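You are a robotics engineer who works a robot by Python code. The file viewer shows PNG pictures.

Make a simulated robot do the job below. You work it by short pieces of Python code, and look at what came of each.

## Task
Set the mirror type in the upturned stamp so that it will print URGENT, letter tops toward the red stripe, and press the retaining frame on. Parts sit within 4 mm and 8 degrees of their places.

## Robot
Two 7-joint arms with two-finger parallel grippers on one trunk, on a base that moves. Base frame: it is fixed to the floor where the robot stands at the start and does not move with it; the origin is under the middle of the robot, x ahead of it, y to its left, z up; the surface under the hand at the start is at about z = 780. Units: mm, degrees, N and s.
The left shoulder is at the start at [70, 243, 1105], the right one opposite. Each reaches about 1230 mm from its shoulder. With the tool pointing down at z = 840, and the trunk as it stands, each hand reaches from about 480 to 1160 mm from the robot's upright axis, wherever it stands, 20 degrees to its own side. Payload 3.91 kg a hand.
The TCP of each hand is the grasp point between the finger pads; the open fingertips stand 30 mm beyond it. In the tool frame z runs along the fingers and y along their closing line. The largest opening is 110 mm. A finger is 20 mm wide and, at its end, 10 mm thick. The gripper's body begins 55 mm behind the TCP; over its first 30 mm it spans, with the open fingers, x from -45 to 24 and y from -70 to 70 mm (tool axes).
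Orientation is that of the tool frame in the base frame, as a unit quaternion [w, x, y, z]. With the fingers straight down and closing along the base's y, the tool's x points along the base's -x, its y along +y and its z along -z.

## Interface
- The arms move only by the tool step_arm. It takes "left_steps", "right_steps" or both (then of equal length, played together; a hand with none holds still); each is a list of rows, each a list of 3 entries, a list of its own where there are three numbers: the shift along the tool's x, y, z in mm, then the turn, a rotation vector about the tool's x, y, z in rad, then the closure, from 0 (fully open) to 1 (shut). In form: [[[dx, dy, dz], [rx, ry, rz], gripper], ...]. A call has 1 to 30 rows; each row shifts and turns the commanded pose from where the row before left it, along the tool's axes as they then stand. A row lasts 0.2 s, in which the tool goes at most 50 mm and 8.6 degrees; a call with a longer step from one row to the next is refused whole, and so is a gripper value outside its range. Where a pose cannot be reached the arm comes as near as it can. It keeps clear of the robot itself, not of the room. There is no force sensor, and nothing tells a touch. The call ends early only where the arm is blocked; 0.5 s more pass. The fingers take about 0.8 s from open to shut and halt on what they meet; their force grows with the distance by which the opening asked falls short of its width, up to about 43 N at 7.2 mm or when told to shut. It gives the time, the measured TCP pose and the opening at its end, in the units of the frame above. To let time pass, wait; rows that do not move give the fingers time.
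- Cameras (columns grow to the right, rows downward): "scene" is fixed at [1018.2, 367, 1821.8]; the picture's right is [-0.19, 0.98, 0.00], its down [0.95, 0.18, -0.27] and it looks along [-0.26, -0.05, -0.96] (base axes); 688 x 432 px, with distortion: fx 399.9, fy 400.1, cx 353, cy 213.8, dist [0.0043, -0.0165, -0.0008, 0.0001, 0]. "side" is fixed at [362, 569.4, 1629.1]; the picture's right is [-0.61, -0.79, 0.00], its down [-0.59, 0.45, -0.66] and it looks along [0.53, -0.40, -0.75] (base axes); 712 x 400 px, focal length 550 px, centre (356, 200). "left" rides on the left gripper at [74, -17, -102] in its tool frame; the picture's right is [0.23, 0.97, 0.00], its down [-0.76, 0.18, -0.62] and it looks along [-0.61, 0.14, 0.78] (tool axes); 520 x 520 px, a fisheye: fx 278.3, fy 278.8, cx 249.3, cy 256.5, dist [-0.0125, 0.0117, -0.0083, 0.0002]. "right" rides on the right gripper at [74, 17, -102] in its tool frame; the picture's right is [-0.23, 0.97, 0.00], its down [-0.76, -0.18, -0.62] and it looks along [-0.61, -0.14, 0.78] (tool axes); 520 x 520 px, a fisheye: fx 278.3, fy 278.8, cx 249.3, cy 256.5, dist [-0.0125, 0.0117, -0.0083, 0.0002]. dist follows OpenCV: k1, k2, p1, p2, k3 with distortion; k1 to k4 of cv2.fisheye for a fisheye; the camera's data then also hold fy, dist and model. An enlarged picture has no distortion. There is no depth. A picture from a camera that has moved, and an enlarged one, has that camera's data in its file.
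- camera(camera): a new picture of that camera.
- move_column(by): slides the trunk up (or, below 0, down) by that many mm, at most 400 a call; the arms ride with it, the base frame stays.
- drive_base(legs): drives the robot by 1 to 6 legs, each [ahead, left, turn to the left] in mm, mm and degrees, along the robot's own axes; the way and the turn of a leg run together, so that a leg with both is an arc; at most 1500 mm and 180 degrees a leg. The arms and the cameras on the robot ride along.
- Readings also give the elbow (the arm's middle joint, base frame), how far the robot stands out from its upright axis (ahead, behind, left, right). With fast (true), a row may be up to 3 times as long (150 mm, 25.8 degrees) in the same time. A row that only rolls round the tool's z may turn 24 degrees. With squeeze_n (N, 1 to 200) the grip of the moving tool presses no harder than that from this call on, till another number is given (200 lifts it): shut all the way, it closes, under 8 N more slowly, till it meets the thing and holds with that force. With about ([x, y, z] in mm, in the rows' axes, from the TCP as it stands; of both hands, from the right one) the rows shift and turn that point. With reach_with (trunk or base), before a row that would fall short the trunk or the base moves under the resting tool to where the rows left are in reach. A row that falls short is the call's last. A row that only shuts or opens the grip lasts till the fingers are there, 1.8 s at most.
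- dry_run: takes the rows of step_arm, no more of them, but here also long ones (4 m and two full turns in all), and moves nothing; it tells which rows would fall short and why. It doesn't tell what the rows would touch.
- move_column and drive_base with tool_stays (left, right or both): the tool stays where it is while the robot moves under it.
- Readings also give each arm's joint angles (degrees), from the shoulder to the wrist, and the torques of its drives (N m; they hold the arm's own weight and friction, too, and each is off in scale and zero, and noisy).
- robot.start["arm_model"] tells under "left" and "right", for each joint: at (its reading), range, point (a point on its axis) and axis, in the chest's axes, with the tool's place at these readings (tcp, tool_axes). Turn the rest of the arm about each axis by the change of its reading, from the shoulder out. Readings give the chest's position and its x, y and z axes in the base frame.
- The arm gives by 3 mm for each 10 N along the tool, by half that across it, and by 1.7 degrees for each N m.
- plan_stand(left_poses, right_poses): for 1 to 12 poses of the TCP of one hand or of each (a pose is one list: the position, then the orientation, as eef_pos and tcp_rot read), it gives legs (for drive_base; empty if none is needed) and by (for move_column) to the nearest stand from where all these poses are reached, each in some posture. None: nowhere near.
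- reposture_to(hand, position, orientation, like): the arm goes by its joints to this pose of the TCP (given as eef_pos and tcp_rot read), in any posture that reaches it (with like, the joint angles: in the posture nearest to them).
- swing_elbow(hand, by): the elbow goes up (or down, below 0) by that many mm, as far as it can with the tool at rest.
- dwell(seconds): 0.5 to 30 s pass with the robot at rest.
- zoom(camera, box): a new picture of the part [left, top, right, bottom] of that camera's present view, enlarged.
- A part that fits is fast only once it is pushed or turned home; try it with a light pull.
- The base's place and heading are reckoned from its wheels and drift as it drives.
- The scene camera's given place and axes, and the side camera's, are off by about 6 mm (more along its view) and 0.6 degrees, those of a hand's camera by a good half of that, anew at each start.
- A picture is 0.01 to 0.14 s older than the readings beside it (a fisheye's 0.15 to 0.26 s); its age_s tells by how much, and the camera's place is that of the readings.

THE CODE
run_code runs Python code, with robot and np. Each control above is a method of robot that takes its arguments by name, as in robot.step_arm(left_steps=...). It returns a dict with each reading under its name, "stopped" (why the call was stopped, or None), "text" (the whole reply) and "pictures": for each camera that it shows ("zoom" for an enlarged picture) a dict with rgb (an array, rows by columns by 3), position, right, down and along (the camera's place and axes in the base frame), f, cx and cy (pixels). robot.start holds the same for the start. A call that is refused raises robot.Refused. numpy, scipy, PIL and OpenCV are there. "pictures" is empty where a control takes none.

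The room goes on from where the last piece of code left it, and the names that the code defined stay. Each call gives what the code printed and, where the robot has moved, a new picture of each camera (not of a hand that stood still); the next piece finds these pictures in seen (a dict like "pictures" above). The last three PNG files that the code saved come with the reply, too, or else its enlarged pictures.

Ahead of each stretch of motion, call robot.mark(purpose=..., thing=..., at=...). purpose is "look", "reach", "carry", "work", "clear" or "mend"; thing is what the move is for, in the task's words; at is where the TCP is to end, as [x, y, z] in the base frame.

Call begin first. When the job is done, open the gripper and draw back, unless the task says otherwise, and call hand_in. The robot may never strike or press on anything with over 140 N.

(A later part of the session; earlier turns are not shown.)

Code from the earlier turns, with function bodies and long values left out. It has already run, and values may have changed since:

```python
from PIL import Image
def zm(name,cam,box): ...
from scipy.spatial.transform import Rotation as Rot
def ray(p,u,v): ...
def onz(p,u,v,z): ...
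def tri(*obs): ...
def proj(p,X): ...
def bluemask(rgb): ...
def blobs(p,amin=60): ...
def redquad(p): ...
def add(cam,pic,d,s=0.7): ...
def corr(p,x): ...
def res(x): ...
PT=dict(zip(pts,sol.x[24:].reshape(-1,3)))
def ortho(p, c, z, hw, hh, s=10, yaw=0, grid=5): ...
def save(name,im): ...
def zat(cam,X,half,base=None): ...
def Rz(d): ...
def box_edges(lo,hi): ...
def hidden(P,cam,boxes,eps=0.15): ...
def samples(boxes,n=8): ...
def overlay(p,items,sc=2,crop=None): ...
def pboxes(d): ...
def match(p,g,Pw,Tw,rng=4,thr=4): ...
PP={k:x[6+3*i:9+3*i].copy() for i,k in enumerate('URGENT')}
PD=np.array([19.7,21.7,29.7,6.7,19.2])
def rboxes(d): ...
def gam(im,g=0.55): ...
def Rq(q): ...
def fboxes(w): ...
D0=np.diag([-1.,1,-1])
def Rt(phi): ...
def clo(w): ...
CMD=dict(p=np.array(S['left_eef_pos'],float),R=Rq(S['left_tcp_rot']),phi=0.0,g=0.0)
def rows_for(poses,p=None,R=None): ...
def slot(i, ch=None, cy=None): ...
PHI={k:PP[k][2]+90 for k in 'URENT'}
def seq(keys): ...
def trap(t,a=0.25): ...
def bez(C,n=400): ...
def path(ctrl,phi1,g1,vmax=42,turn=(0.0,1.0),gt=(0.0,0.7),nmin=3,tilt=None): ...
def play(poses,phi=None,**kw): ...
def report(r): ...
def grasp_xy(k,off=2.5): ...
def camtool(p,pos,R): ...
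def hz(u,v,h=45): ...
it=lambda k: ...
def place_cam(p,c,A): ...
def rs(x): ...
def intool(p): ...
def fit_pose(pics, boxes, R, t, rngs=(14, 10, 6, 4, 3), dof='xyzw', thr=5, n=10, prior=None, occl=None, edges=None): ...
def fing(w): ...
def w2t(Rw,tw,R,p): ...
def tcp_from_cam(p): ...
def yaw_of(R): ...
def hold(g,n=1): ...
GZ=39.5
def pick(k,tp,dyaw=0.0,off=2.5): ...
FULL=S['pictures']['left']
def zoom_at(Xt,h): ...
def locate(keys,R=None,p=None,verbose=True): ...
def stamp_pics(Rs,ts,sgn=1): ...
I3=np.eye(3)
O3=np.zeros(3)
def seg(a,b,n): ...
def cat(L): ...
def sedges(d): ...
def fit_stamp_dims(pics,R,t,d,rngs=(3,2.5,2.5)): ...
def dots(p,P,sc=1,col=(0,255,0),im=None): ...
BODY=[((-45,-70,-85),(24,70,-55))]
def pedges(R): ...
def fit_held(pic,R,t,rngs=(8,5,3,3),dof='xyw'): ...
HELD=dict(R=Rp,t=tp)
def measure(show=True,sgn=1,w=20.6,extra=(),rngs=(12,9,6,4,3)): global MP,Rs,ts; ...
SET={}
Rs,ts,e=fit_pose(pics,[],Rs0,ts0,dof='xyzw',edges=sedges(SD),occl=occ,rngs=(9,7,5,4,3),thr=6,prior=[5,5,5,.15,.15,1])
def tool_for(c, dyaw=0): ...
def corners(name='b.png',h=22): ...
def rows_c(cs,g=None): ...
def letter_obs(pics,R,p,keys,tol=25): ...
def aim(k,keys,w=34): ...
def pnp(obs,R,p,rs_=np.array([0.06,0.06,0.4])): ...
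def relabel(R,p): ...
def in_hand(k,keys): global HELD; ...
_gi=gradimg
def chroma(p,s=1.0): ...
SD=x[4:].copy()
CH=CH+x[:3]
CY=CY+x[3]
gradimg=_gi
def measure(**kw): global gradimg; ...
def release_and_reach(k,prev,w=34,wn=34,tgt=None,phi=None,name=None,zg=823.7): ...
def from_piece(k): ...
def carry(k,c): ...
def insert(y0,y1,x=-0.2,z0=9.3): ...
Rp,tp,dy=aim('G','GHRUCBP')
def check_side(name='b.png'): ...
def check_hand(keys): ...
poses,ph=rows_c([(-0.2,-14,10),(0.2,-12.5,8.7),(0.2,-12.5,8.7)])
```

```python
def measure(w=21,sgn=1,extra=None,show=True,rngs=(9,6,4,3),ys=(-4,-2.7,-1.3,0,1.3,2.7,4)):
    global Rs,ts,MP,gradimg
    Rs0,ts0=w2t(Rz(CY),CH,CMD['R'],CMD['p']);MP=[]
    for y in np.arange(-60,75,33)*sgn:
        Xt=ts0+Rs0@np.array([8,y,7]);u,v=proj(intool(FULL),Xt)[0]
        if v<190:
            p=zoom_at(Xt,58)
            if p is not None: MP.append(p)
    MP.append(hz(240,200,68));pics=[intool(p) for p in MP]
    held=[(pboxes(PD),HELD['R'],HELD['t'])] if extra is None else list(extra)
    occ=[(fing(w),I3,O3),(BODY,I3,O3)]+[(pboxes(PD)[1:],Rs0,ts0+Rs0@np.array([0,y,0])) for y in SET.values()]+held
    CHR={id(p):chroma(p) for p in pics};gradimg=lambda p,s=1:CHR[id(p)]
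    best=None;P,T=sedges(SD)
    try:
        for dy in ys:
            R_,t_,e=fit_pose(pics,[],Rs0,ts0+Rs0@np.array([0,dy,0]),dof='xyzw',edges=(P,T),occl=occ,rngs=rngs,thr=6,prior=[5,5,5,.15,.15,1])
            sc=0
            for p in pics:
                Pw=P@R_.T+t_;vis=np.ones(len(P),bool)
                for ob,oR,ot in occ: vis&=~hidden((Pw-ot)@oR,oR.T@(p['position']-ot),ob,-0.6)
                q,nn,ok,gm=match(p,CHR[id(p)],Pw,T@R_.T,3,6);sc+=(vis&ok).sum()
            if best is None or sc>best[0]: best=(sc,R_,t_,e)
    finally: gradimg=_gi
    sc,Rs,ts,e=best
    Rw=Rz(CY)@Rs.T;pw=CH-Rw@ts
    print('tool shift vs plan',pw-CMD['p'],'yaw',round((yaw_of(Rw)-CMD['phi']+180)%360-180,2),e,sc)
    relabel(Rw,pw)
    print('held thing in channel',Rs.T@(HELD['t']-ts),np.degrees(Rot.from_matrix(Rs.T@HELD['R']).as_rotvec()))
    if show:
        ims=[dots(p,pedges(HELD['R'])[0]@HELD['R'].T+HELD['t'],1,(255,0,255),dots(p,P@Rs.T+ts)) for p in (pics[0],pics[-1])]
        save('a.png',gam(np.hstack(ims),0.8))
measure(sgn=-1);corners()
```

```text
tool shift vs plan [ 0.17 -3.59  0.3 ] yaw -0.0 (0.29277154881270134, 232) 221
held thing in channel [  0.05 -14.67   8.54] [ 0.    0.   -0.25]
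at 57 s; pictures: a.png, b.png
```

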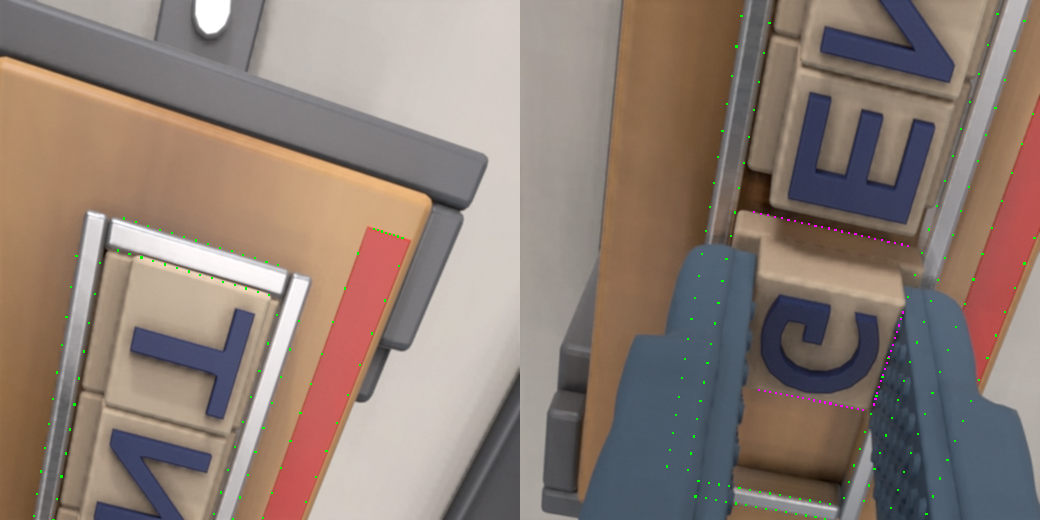

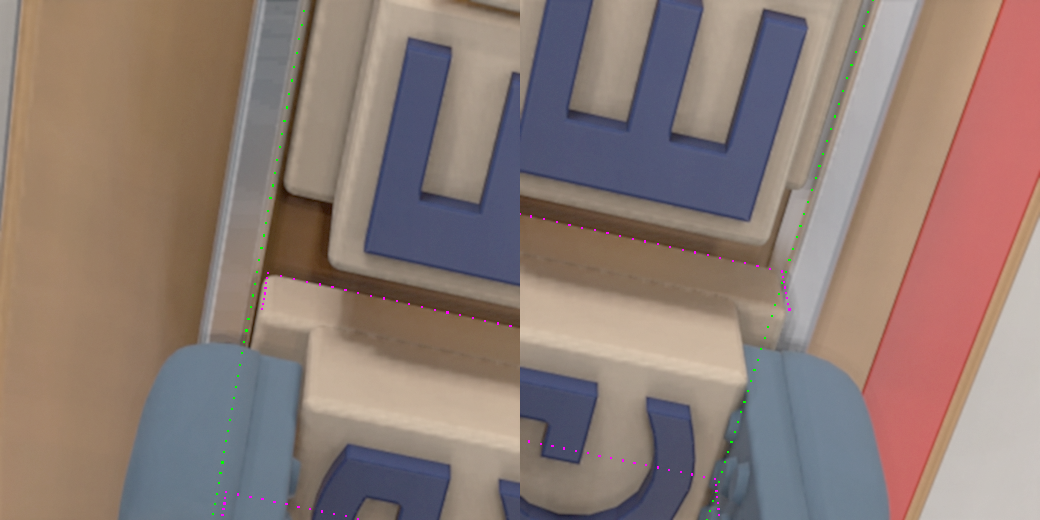

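```python
def insert(y0,y1,x=-0.2,z0=9.3):
    d=y1-y0;cs=[(x,y0+0.15*d,z0)] if z0 else []
    cs+=[(x,y0+0.22*d,7.0),(x/2,y0+0.4*d,4),(0,y0+0.62*d,1.8),(0,y0+0.85*d,0.9),(0,y1,0.5),(0,y1,0.5)]
    poses,ph=rows_c(cs);return play(poses,ph)
r=insert(-14.67,-8.2,x=0.0,z0=None)
measure(sgn=-1);corners()
```

```text
t 58.1 stopped None pos [752.1 220.  919.6] err [ 1.77 -0.38  0.02] rot err [ 0.    0.   -0.07] w 20.8
  j [80.6, 48.5, -77.5, 108.2, 85.2, -96.8, -27.8] tq [42.8, 3.86, 19.11, -0.39, 0.06, -0.64, -0.34] elbow [449.6, 622.6, 1057.4] base [0.1, 3.4, -0.2] chest [11.0, 0.4, 1115.1]
tool shift vs plan [ 0.08 -0.36  0.18] yaw -0.12 (0.26642876783111474, 190) 187
held thing in channel [ 0.06 -8.57  0.68] [ 0.    0.   -0.12]
at 58 s; pictures: scene, left, side, a.png, b.png
```

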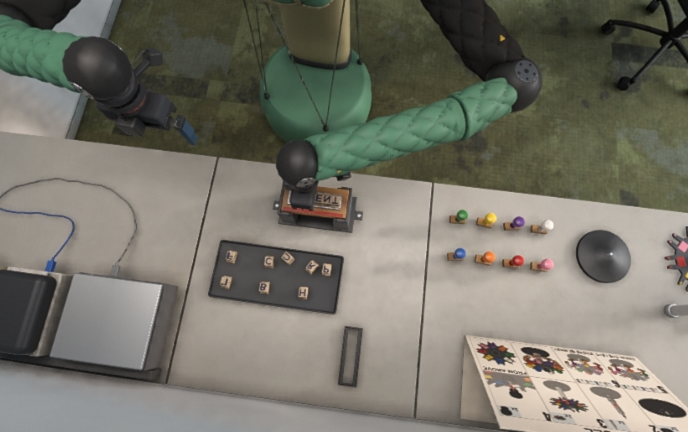

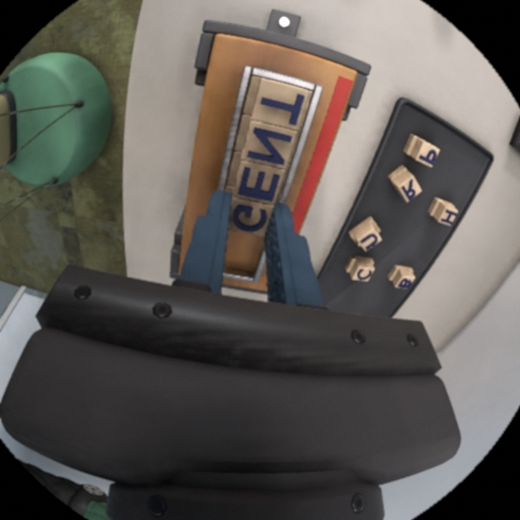

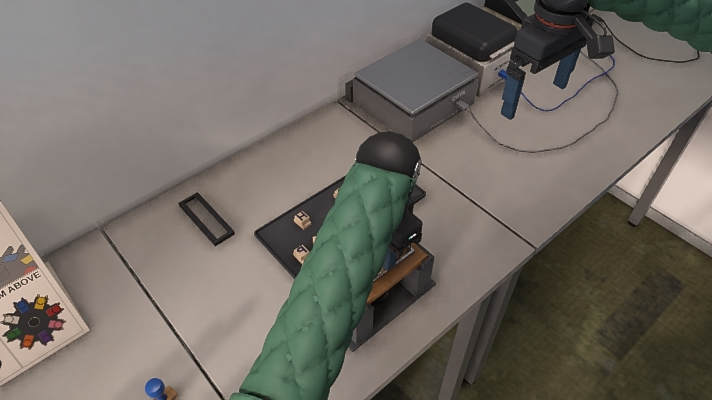

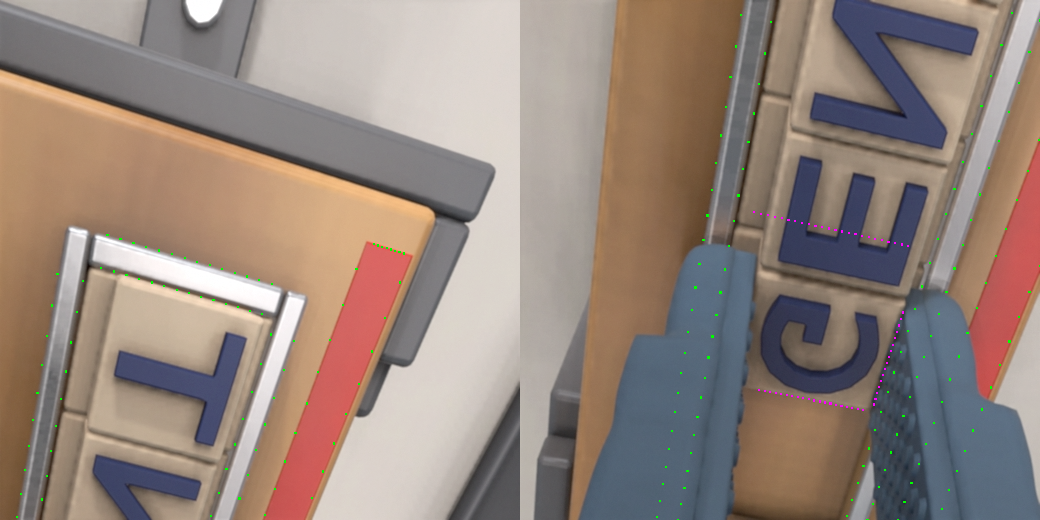

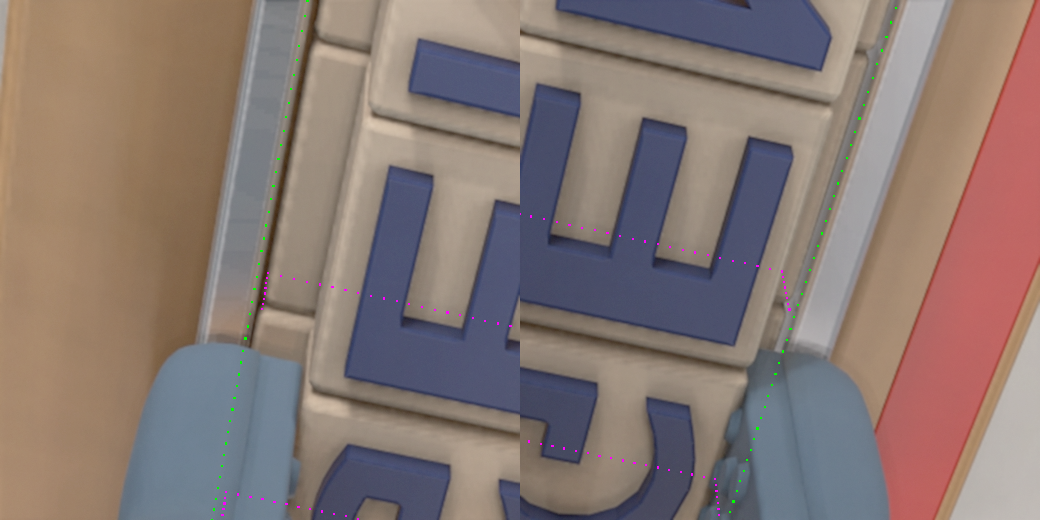

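```python
SET['G']=-8.6
FLIP={'G','R'};PHI['R']=PP['R'][2]-90
def grasp_xy(k,off=2.5):
    sg=-1 if k in FLIP else 1
    return PP[k][:2]+sg*off*Rt(PHI[k])[:2,0]
def pick(k,tp,dyaw=0.0,off=2.5):
    sg=-1 if k in FLIP else 1
    W=CMD['p']+CMD['R']@tp;phi=CMD['phi']+dyaw
    tgt=W-Rt(phi)@np.array([-sg*off,0,GZ])
    poses,ph=path([tgt+[0,0,32],tgt+[0,0,20],tgt],phi,CMD['g'],vmax=12,turn=(0,0.6))
    poses+=[(poses[-1][0],poses[-1][1],clo(12))]
    robot.mark(purpose="reach",thing="type piece "+k,at=tgt.tolist())
    return play(poses,ph)
def aim(k,keys,w=34):
    Rw,pw=locate(keys);relabel(Rw,pw)
    Rp0,tp0=w2t(Rz(PP[k][2]),np.r_[PP[k][:2],784.2],Rw,pw)
    pic=zoom_at(tp0+[0,0,-10],48)
    Rp,tp,e=fit_pose([intool(pic)],pboxes(PD),Rp0,tp0,dof='xyw',occl=[(fing(w),I3,O3)],rngs=(10,7,5,3))
    dy=(yaw_of(Rw@Rp@D0)+(-90 if k in FLIP else 90)-CMD['phi']+180)%360-180
    print('by letters',tp0,'by edges',tp,'dyaw',round(dy,2),e)
    save('a.png',overlay(intool(pic),[(pboxes(PD),Rp,tp,(0,255,0))],2))
    return Rp,tp,dy
def carry(k,c):
    tgt,phi=tool_for(c);want=CY-90 if k in FLIP else CY+90
    phi=want+(phi-want+180)%360-180;assert abs(phi-want)<5
    s=CMD['p'];top=879.4+HELD['t'][2]+22
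    poses,ph=path([s+[0,0,150],(s+tgt)/2*[1,1,0]+[0,0,top+60],tgt+[0,0,80],tgt+[0,0,30],tgt],phi,CMD['g'],turn=(0.14,0.86),nmin=10,vmax=34)
    C=np.array([Rz(CY).T@(q+Q@HELD['t']-CH) for q,Q,g in poses]);print(len(poses));print(C[-8:])
    for cc in C:
        if cc[0]<70 and np.hypot(*(cc[:2]-c[:2]))>2.5: assert cc[2]>26,cc
    robot.mark(purpose="carry",thing="type piece "+k,at=(tgt-[0,0,c[2]]).tolist())
    return play(poses+poses[-1:],ph)
r=release_and_reach('R','G')
Rp,tp,dy=aim('R','RPHU')
```

```text
t 59.0 stopped None pos [753.  221.2 919.2] err [ 2.59  1.19 -0.55] rot err [-0.16 -0.    0.53] w 33.7
  j [80.6, 48.6, -77.5, 108.1, 85.2, -96.8, -27.4] tq [44.22, 2.15, 19.36, 0.5, 0.22, -0.31, -0.28] elbow [450.5, 624.1, 1059.6] base [0.1, 3.4, -0.2] chest [11.1, 0.8, 1115.1]
t 61.5 stopped None pos [903.  247.1 863.9] err [1.77 1.18 1.9 ] rot err [0.1  0.06 0.23] w 33.7
  j [79.7, 39.8, -79.5, 83.9, 81.1, -92.7, -74.0] tq [51.18, 1.81, 19.4, 1.53, 0.22, -0.07, -0.3] elbow [506.6, 563.9, 1041.8] base [0.1, 3.4, -0.2] chest [12.4, 1.7, 1116.4]
letters ['R', 'P', 'H'] shift [-1.16  2.4   4.03  0.    0.    0.31] res [ 0.67  0.16 -0.54 -0.04 -0.11 -0.14]
by letters [ 0.89  2.15 81.83] by edges [ 0.7   2.3  81.83] dyaw 0.07 (0.7460006056990334, 142)
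at 62 s; pictures: scene, left, side, a.png
```

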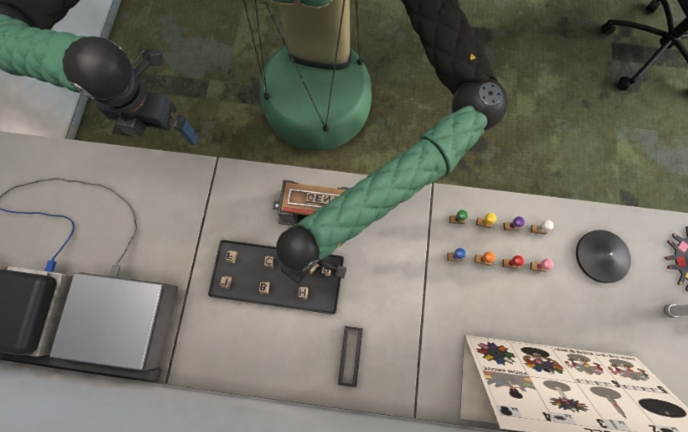

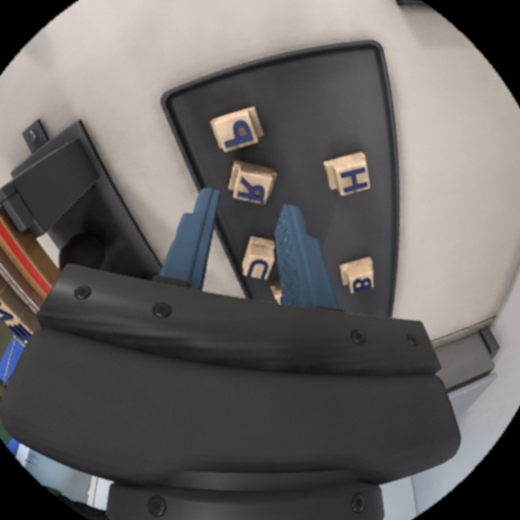

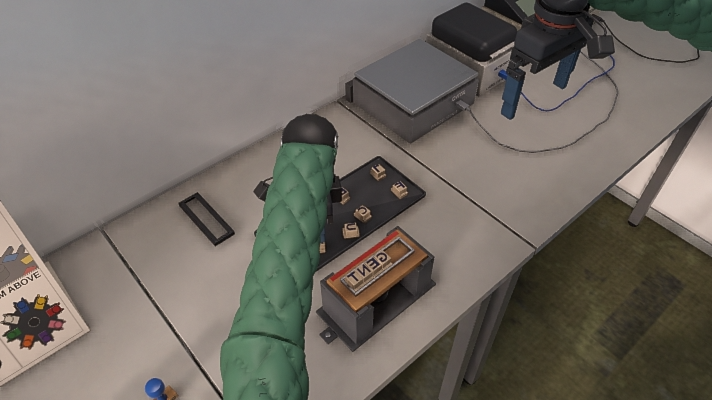

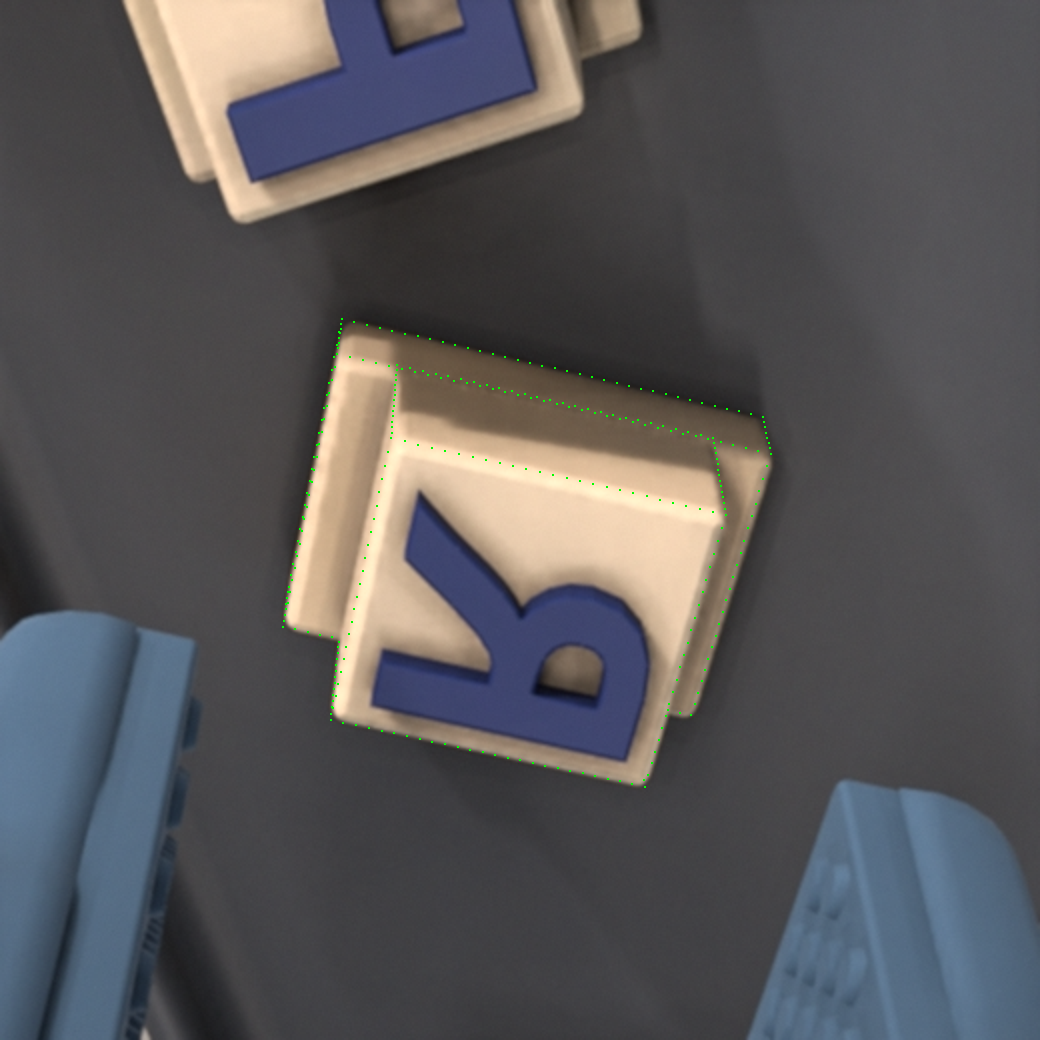

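```python
def locate(keys,R=None,p=None,verbose=True):
    R=CMD['R'] if R is None else R;p=CMD['p'] if p is None else p;ob=[]
    for k in keys:
        Xt=R.T@(PT[k]-p);u,v=proj(intool(FULL),Xt)[0]
        if not(30<u<490 and 22<v<295): continue
        pic=zoom_at(Xt,42);ob+=letter_obs([pic],R,p,[k],70)
    Rw,pw,so=pnp(ob,R,p)
    if verbose: print('letters',[k for q,k,uv,a in ob],'shift',so.x,'res',so.fun[:-3])
    return Rw,pw
Rp,tp,dy=aim('R','RPHUB')
pic=zoom_at(tp+[0,0,-10],48)
print(fit_pose([intool(pic)],pboxes(PD),Rp,tp,dof='xyzw',occl=[(fing(34),I3,O3)],rngs=(6,4,3))[1:])
print(tcp_from_cam(pic)[1],CMD['p'])
```

```text
letters ['R', 'P', 'H', 'U', 'B'] shift [-0.03 -0.09 -0.21  0.    0.01  0.08] res [ 0.72  0.25 -0.47 -0.32  0.1   0.05 -0.02  0.48 -0.38 -0.67]
by letters [ 0.98  2.14 81.62] by edges [ 0.78  2.29 81.62] dyaw 0.08 (0.5522871928177626, 141)
(array([ 0.52,  2.34, 82.23]), (0.5644953047701008, 141))
[903.59 247.12 863.22] [900.03 248.24 865.82]
at 62 s; pictures: a.png
```

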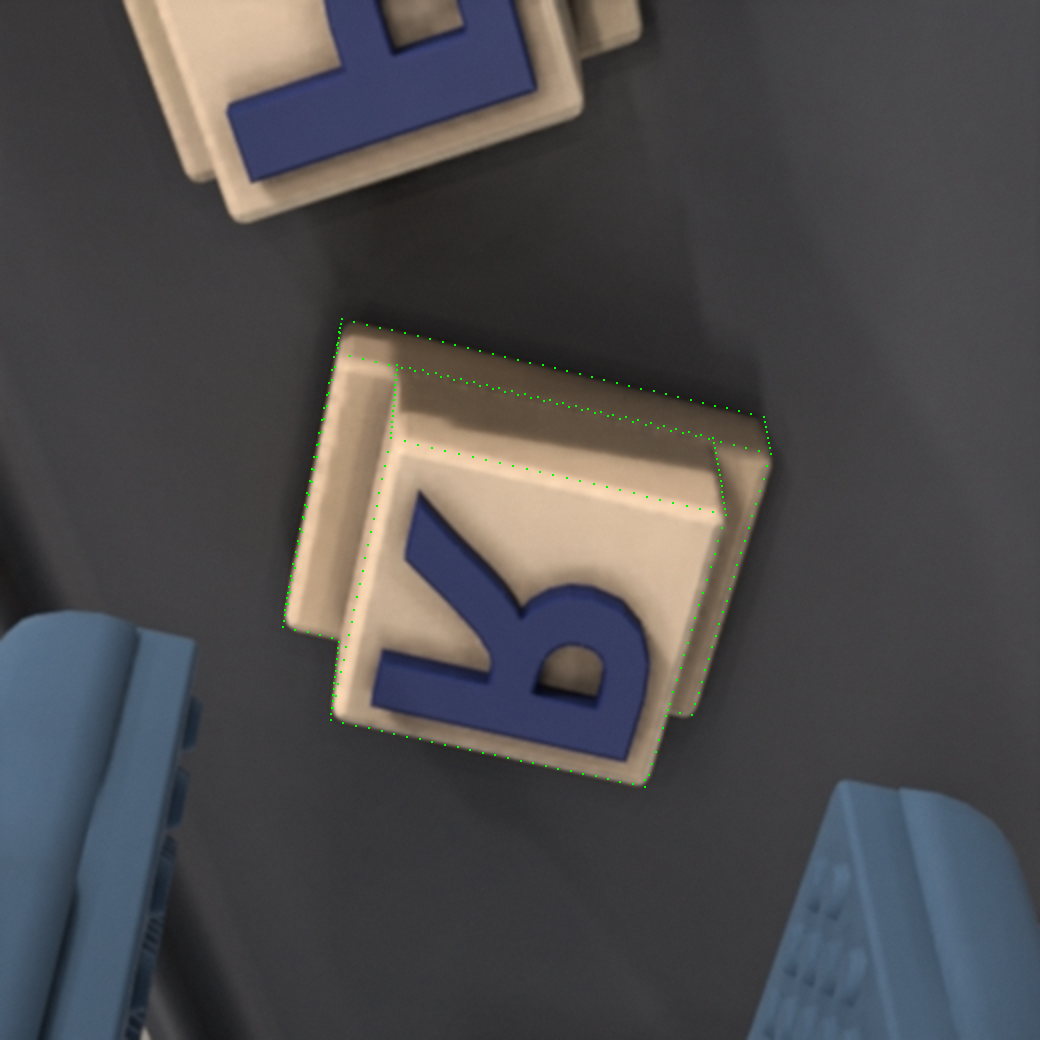

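```python
r=pick('R',np.array([0.9,2.25,81.2]),dy)
in_hand('R','PHB')
check_side()
```

```text
t 63.3 stopped None pos [904.8 245.2 820.4] err [ 3.49 -0.59 -3.72] rot err [ 0.24 -0.39 -0.1 ] w 28.9
  j [77.0, 39.3, -80.0, 83.2, 79.0, -90.0, -74.2] tq [50.62, 2.62, 19.39, 1.61, 0.17, -0.11, -0.33] elbow [500.5, 557.9, 1021.3] base [0.1, 3.4, -0.2] chest [12.4, 1.6, 1116.4]
letters ['P', 'H'] shift [ 0.   -0.77 -3.46 -0.   -0.   -0.23] res [ 0.06 -0.17 -0.08  0.23]
by letters [ 3.27 -0.48 36.46] by edges [ 2.79 -0.36 36.46] yaw in hand 0.07 (0.24959689853313266, 63)
T [-0.35 51.26  0.4 ] 0.01 (0.9950731584656458, 48)
N [ 0.03 32.28  0.4 ] 1.75 (0.6156610431290201, 45)
E [-0.38 12.04  0.4 ] 1.62 (1.0276673405173213, 48)
G [-0.38 -7.74  0.4 ] 1.37 (0.635084324328745, 47)
at 63 s; pictures: scene, left, side, a.png, b.png
```

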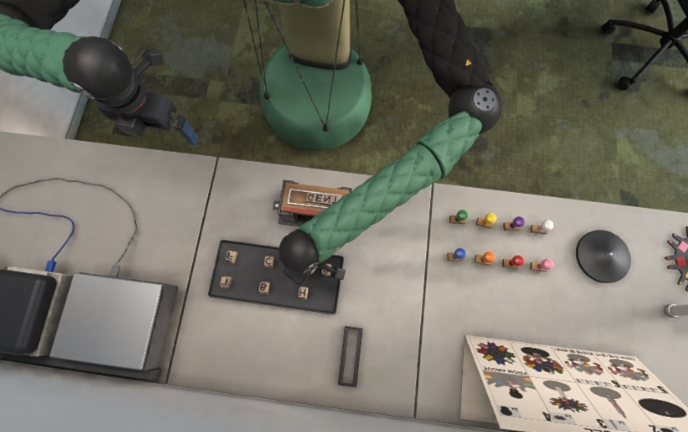

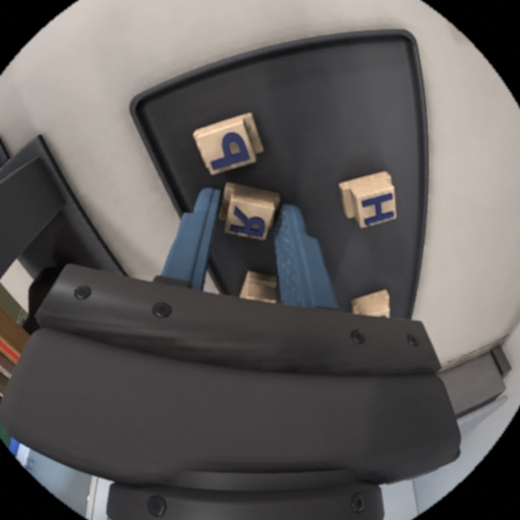

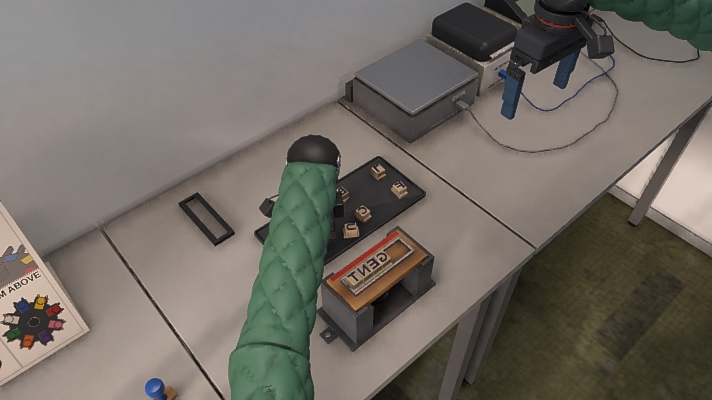

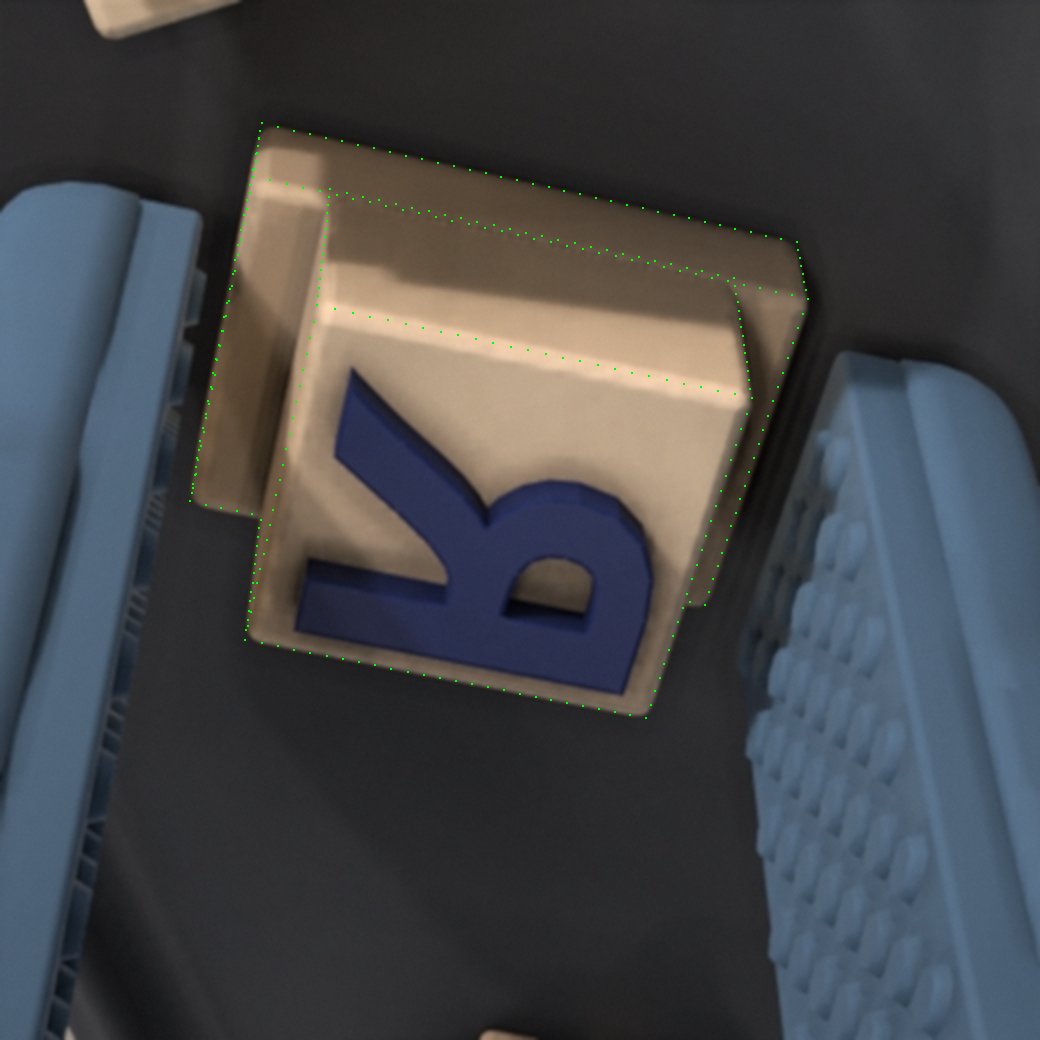

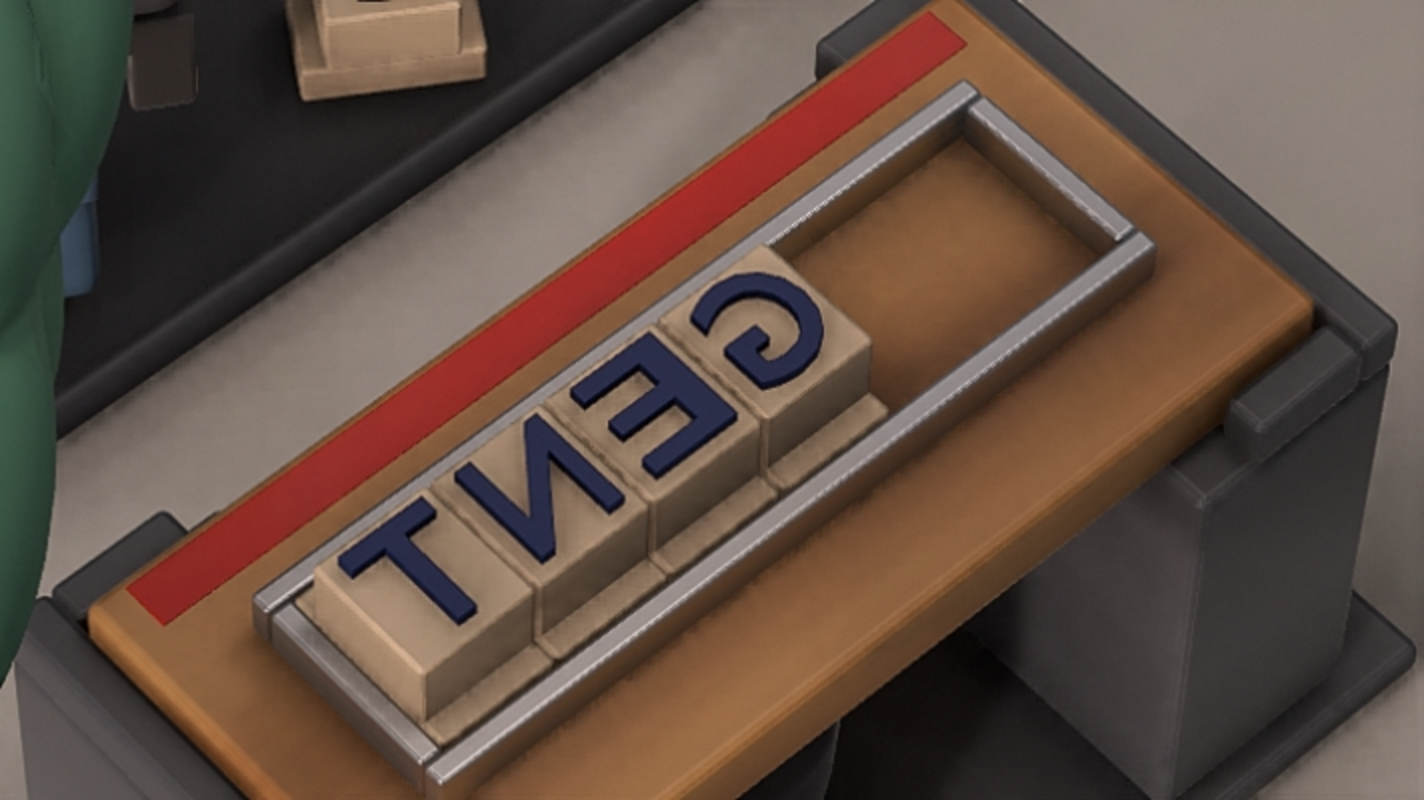

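```python
r=robot.dwell(seconds=0.5);report(r)
in_hand('R','PHB')
```

```text
t 63.8 stopped None pos [904.8 245.  820.4] err [ 3.48 -0.01 -0.26] rot err [ 0.14 -0.45  0.14] w 28.9
  j [77.0, 39.3, -80.0, 83.2, 79.0, -89.9, -74.2] tq [51.23, 3.16, 19.4, 1.5, 0.26, -0.11, -0.27] elbow [500.5, 557.9, 1021.3] base [0.1, 3.4, -0.2] chest [12.4, 1.6, 1116.4]
letters ['P', 'H'] shift [ 0.02  0.03 -0.07 -0.   -0.   -0.02] res [ 0.01 -0.02 -0.01  0.02]
by letters [ 3.23 -0.48 36.39] by edges [ 2.76 -0.14 36.39] yaw in hand 0.12 (0.23163807342934292, 63)
at 64 s; pictures: scene, side, a.png
```

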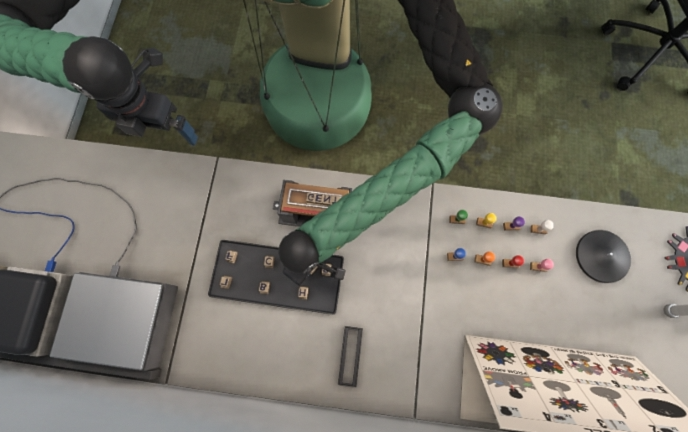

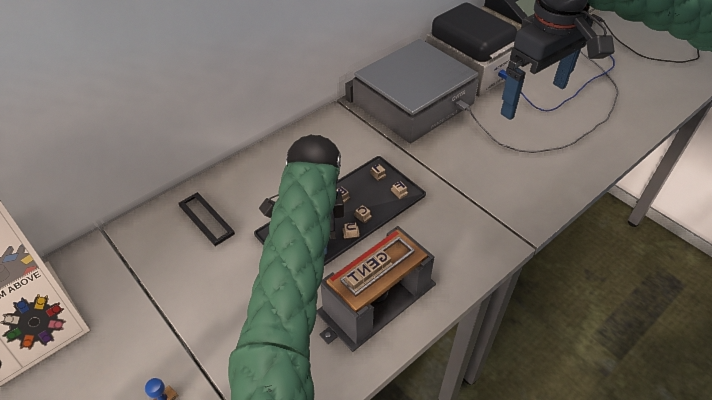

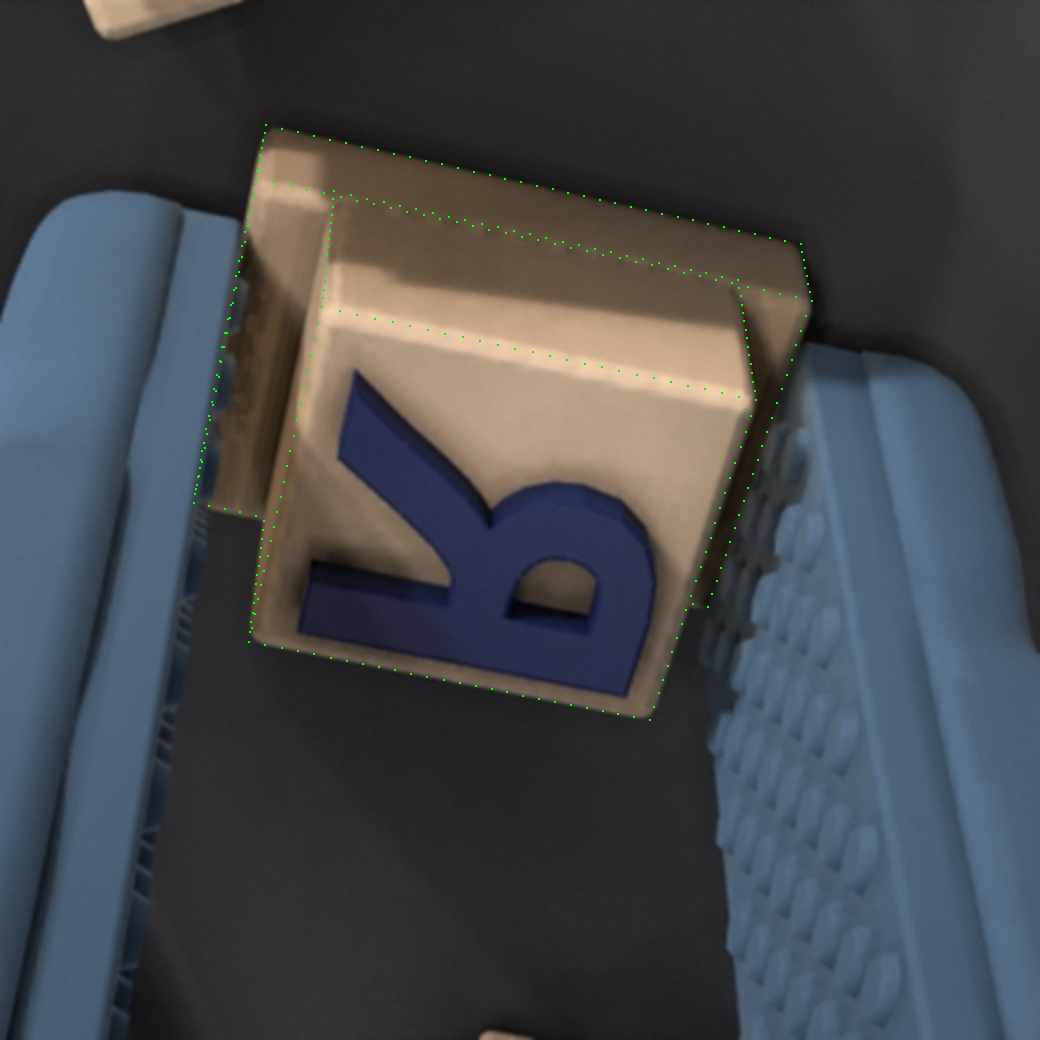

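```python
p=CMD['p'].copy();R=CMD['R'].copy();q=p+[0,0,4.2]
robot.mark(purpose="mend",thing="type piece R",at=q.tolist())
r=play([(p,R,clo(34)),(q,R,clo(34)),(q,R,clo(34)),(q,R,clo(12)),(q,R,clo(12))])
in_hand('R','PH')
```

```text
t 65.5 stopped None pos [905.2 244.9 824.7] err [ 3.87 -0.14 -0.09] rot err [ 0.12 -0.2   0.16] w 21.0
  j [77.1, 39.3, -79.8, 83.3, 79.2, -90.3, -74.2] tq [50.41, 3.26, 19.48, 1.61, 0.21, -0.19, -0.29] elbow [503.5, 557.3, 1025.0] base [0.1, 3.4, -0.2] chest [12.4, 1.6, 1116.4]
letters ['P', 'H'] shift [-0.29  0.43 -0.08 -0.   -0.   -0.01] res [ 0.   -0.01 -0.    0.01]
by letters [ 2.98 -0.03 40.52] by edges [ 2.88  0.1  40.52] yaw in hand 0.21 (0.11312319563080853, 63)
at 66 s; pictures: scene, left, side, a.png
```

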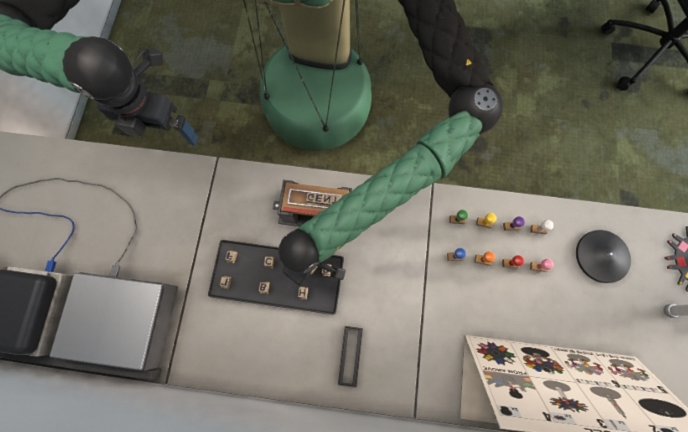

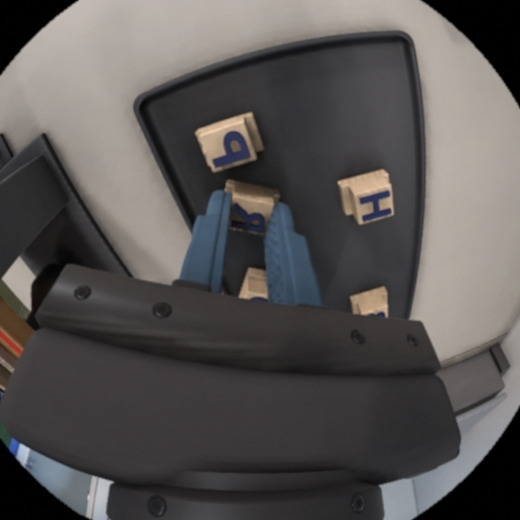

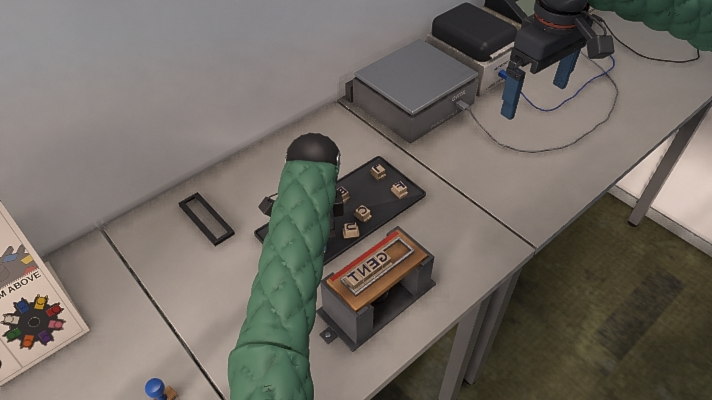

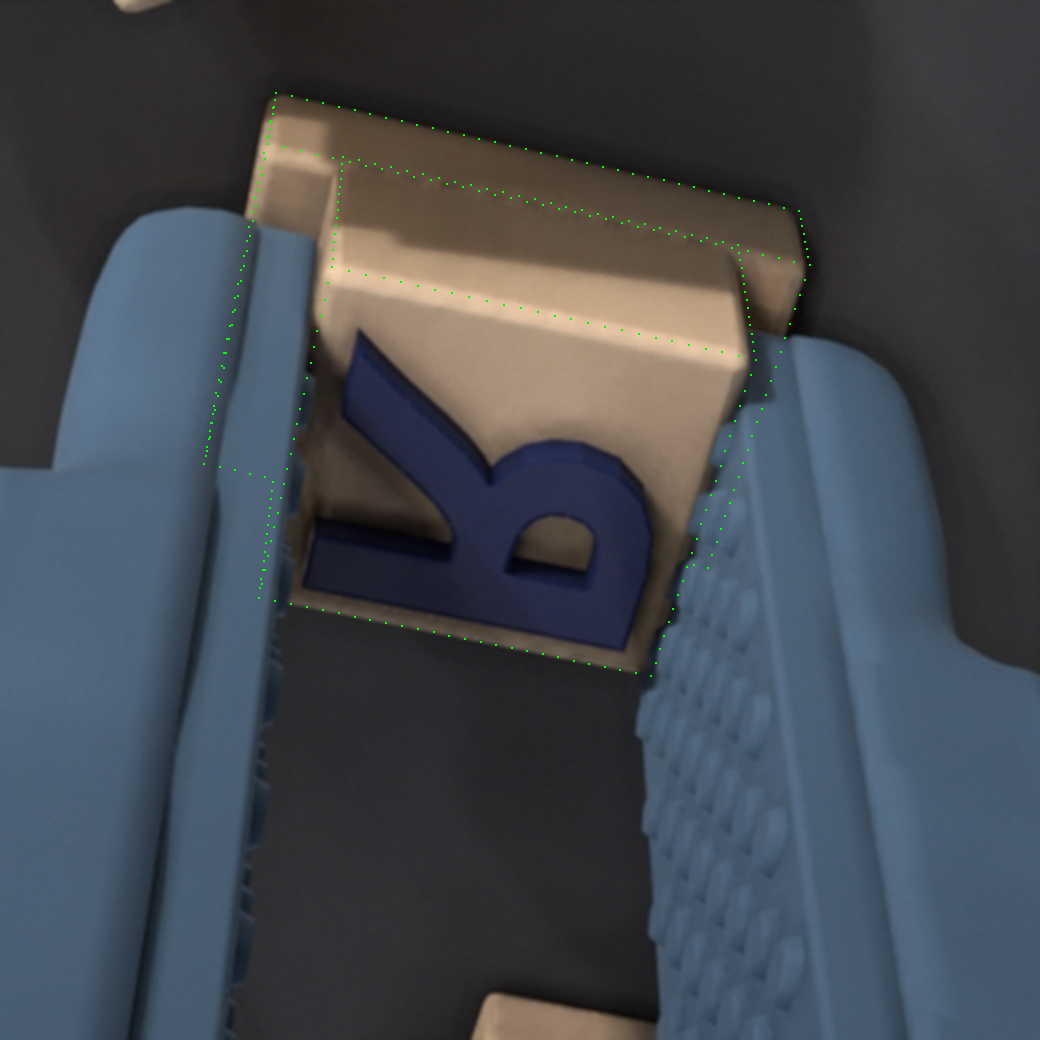

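```python
HELD['t']=np.array([2.88,-0.05,40.5])
r=carry('R',np.array([-0.3,-34.5,12.0]))
r=robot.dwell(seconds=0.5)
measure(sgn=-1);corners()
```

```text
12
[[126.01   0.01  17.61]
 [104.52  -5.81  42.73]
 [ 76.96 -13.33  60.4 ]
 [ 45.35 -21.99  67.55]
 [ 14.8  -30.36  57.95]
 [  1.36 -34.04  34.26]
 [ -0.27 -34.49  17.59]
 [ -0.3  -34.5   12.  ]]
t 68.3 stopped None pos [755.1 191.8 932.1] err [ 3.25 -1.59  0.62] rot err [0.   0.   0.14] w 21.0
  j [80.5, 45.4, -75.4, 107.6, 85.3, -99.3, -25.0] tq [44.83, 2.42, 19.79, 0.68, 0.13, -0.21, -0.38] elbow [469.9, 600.2, 1051.3] base [0.1, 3.4, -0.2] chest [12.5, 0.9, 1106.7]
tool shift vs plan [ 0.9  -1.43 -0.62] yaw 0.04 (0.29563646621771916, 315) 311
held thing in channel [  0.5  -35.99  11.38] [0.   0.   0.04]
at 69 s; pictures: scene, left, side, a.png, b.png
```

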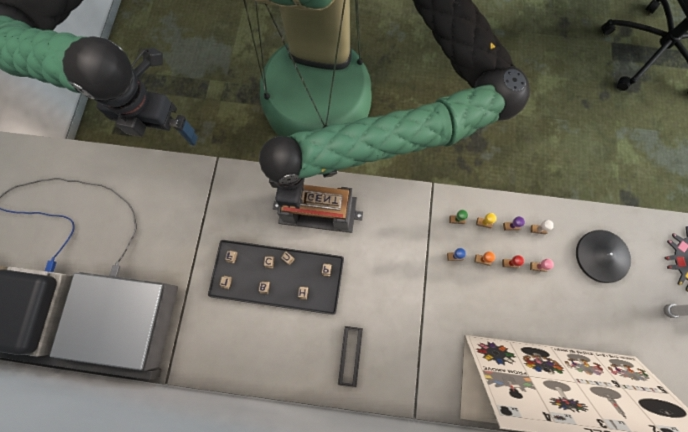

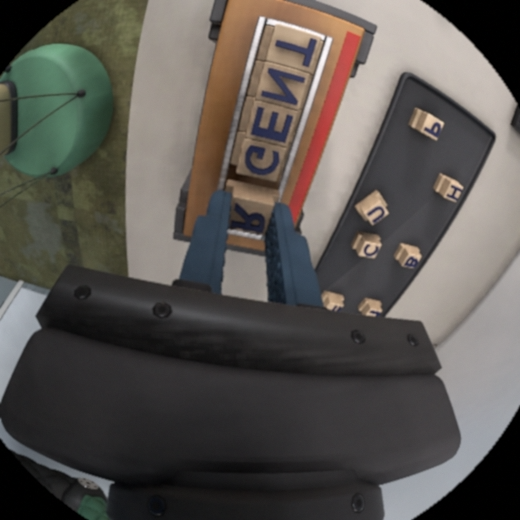

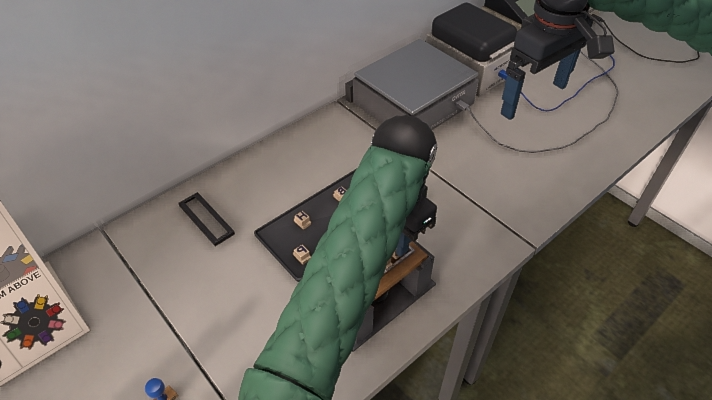

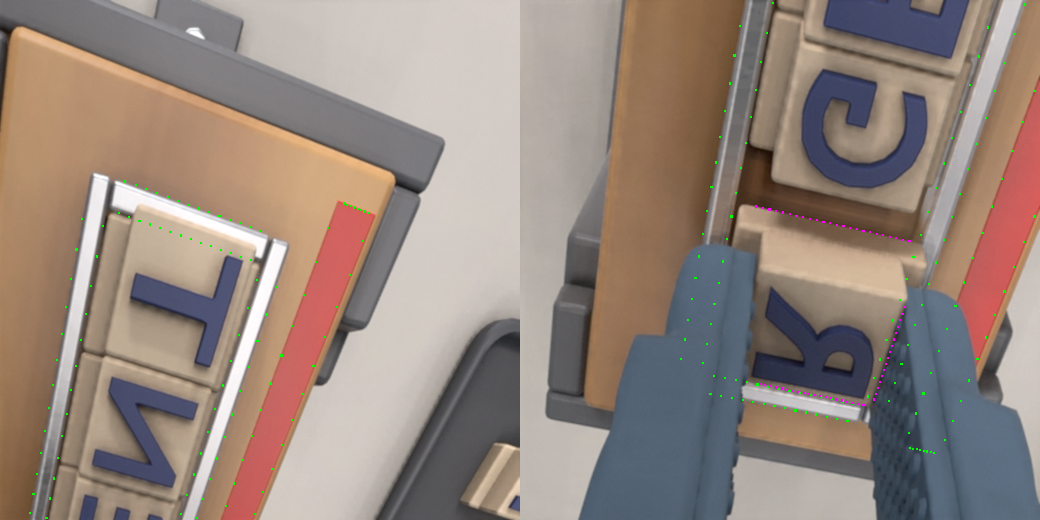

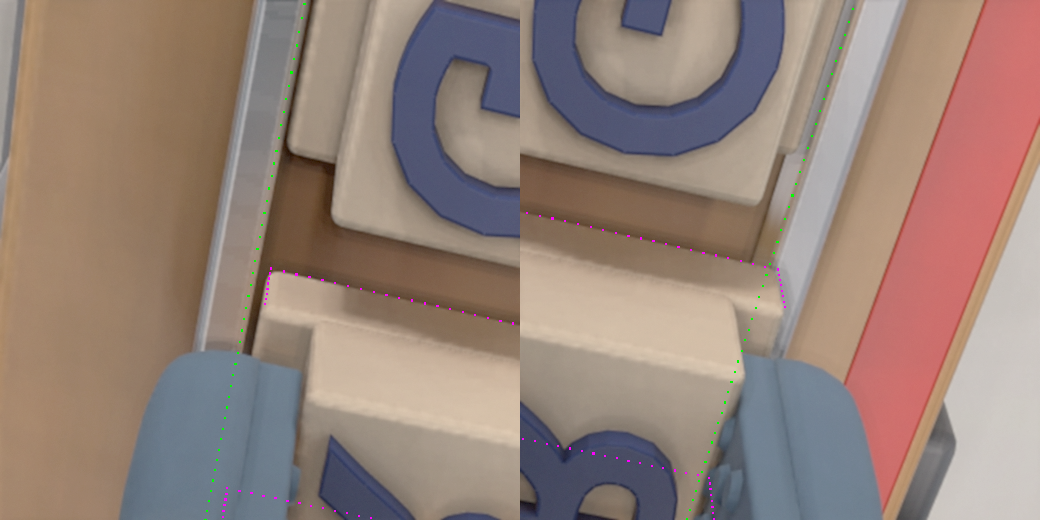

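```python
poses,ph=rows_c([(0.1,-34.5,10),(-0.15,-32.8,8.7),(-0.15,-32.8,8.7),(-0.15,-32.8,8.7)])
r=play(poses,ph)
measure(sgn=-1)
c=Rs.T@(HELD['t']-ts)
if abs(c[0])<0.4 and c[1]<-31:
    r=insert(c[1],-28.15,x=0.0,z0=None)
    measure(sgn=-1)
corners()
```

```text
t 69.7 stopped None pos [754.4 194.3 931.3] err [ 2.51 -0.8   3.12] rot err [0.   0.   0.14] w 21.0
  j [80.4, 45.7, -75.4, 107.6, 85.2, -99.2, -25.3] tq [45.18, 1.14, 19.11, 0.76, 0.24, -0.22, -0.3] elbow [467.2, 604.7, 1047.8] base [0.1, 3.4, -0.2] chest [12.4, 0.9, 1106.7]
tool shift vs plan [ 0.71 -0.07  0.77] yaw 0.02 (0.27505099575732417, 310) 305
held thing in channel [  0.56 -32.92   9.47] [0.   0.   0.02]
at 70 s; pictures: scene, side, a.png, b.png
```

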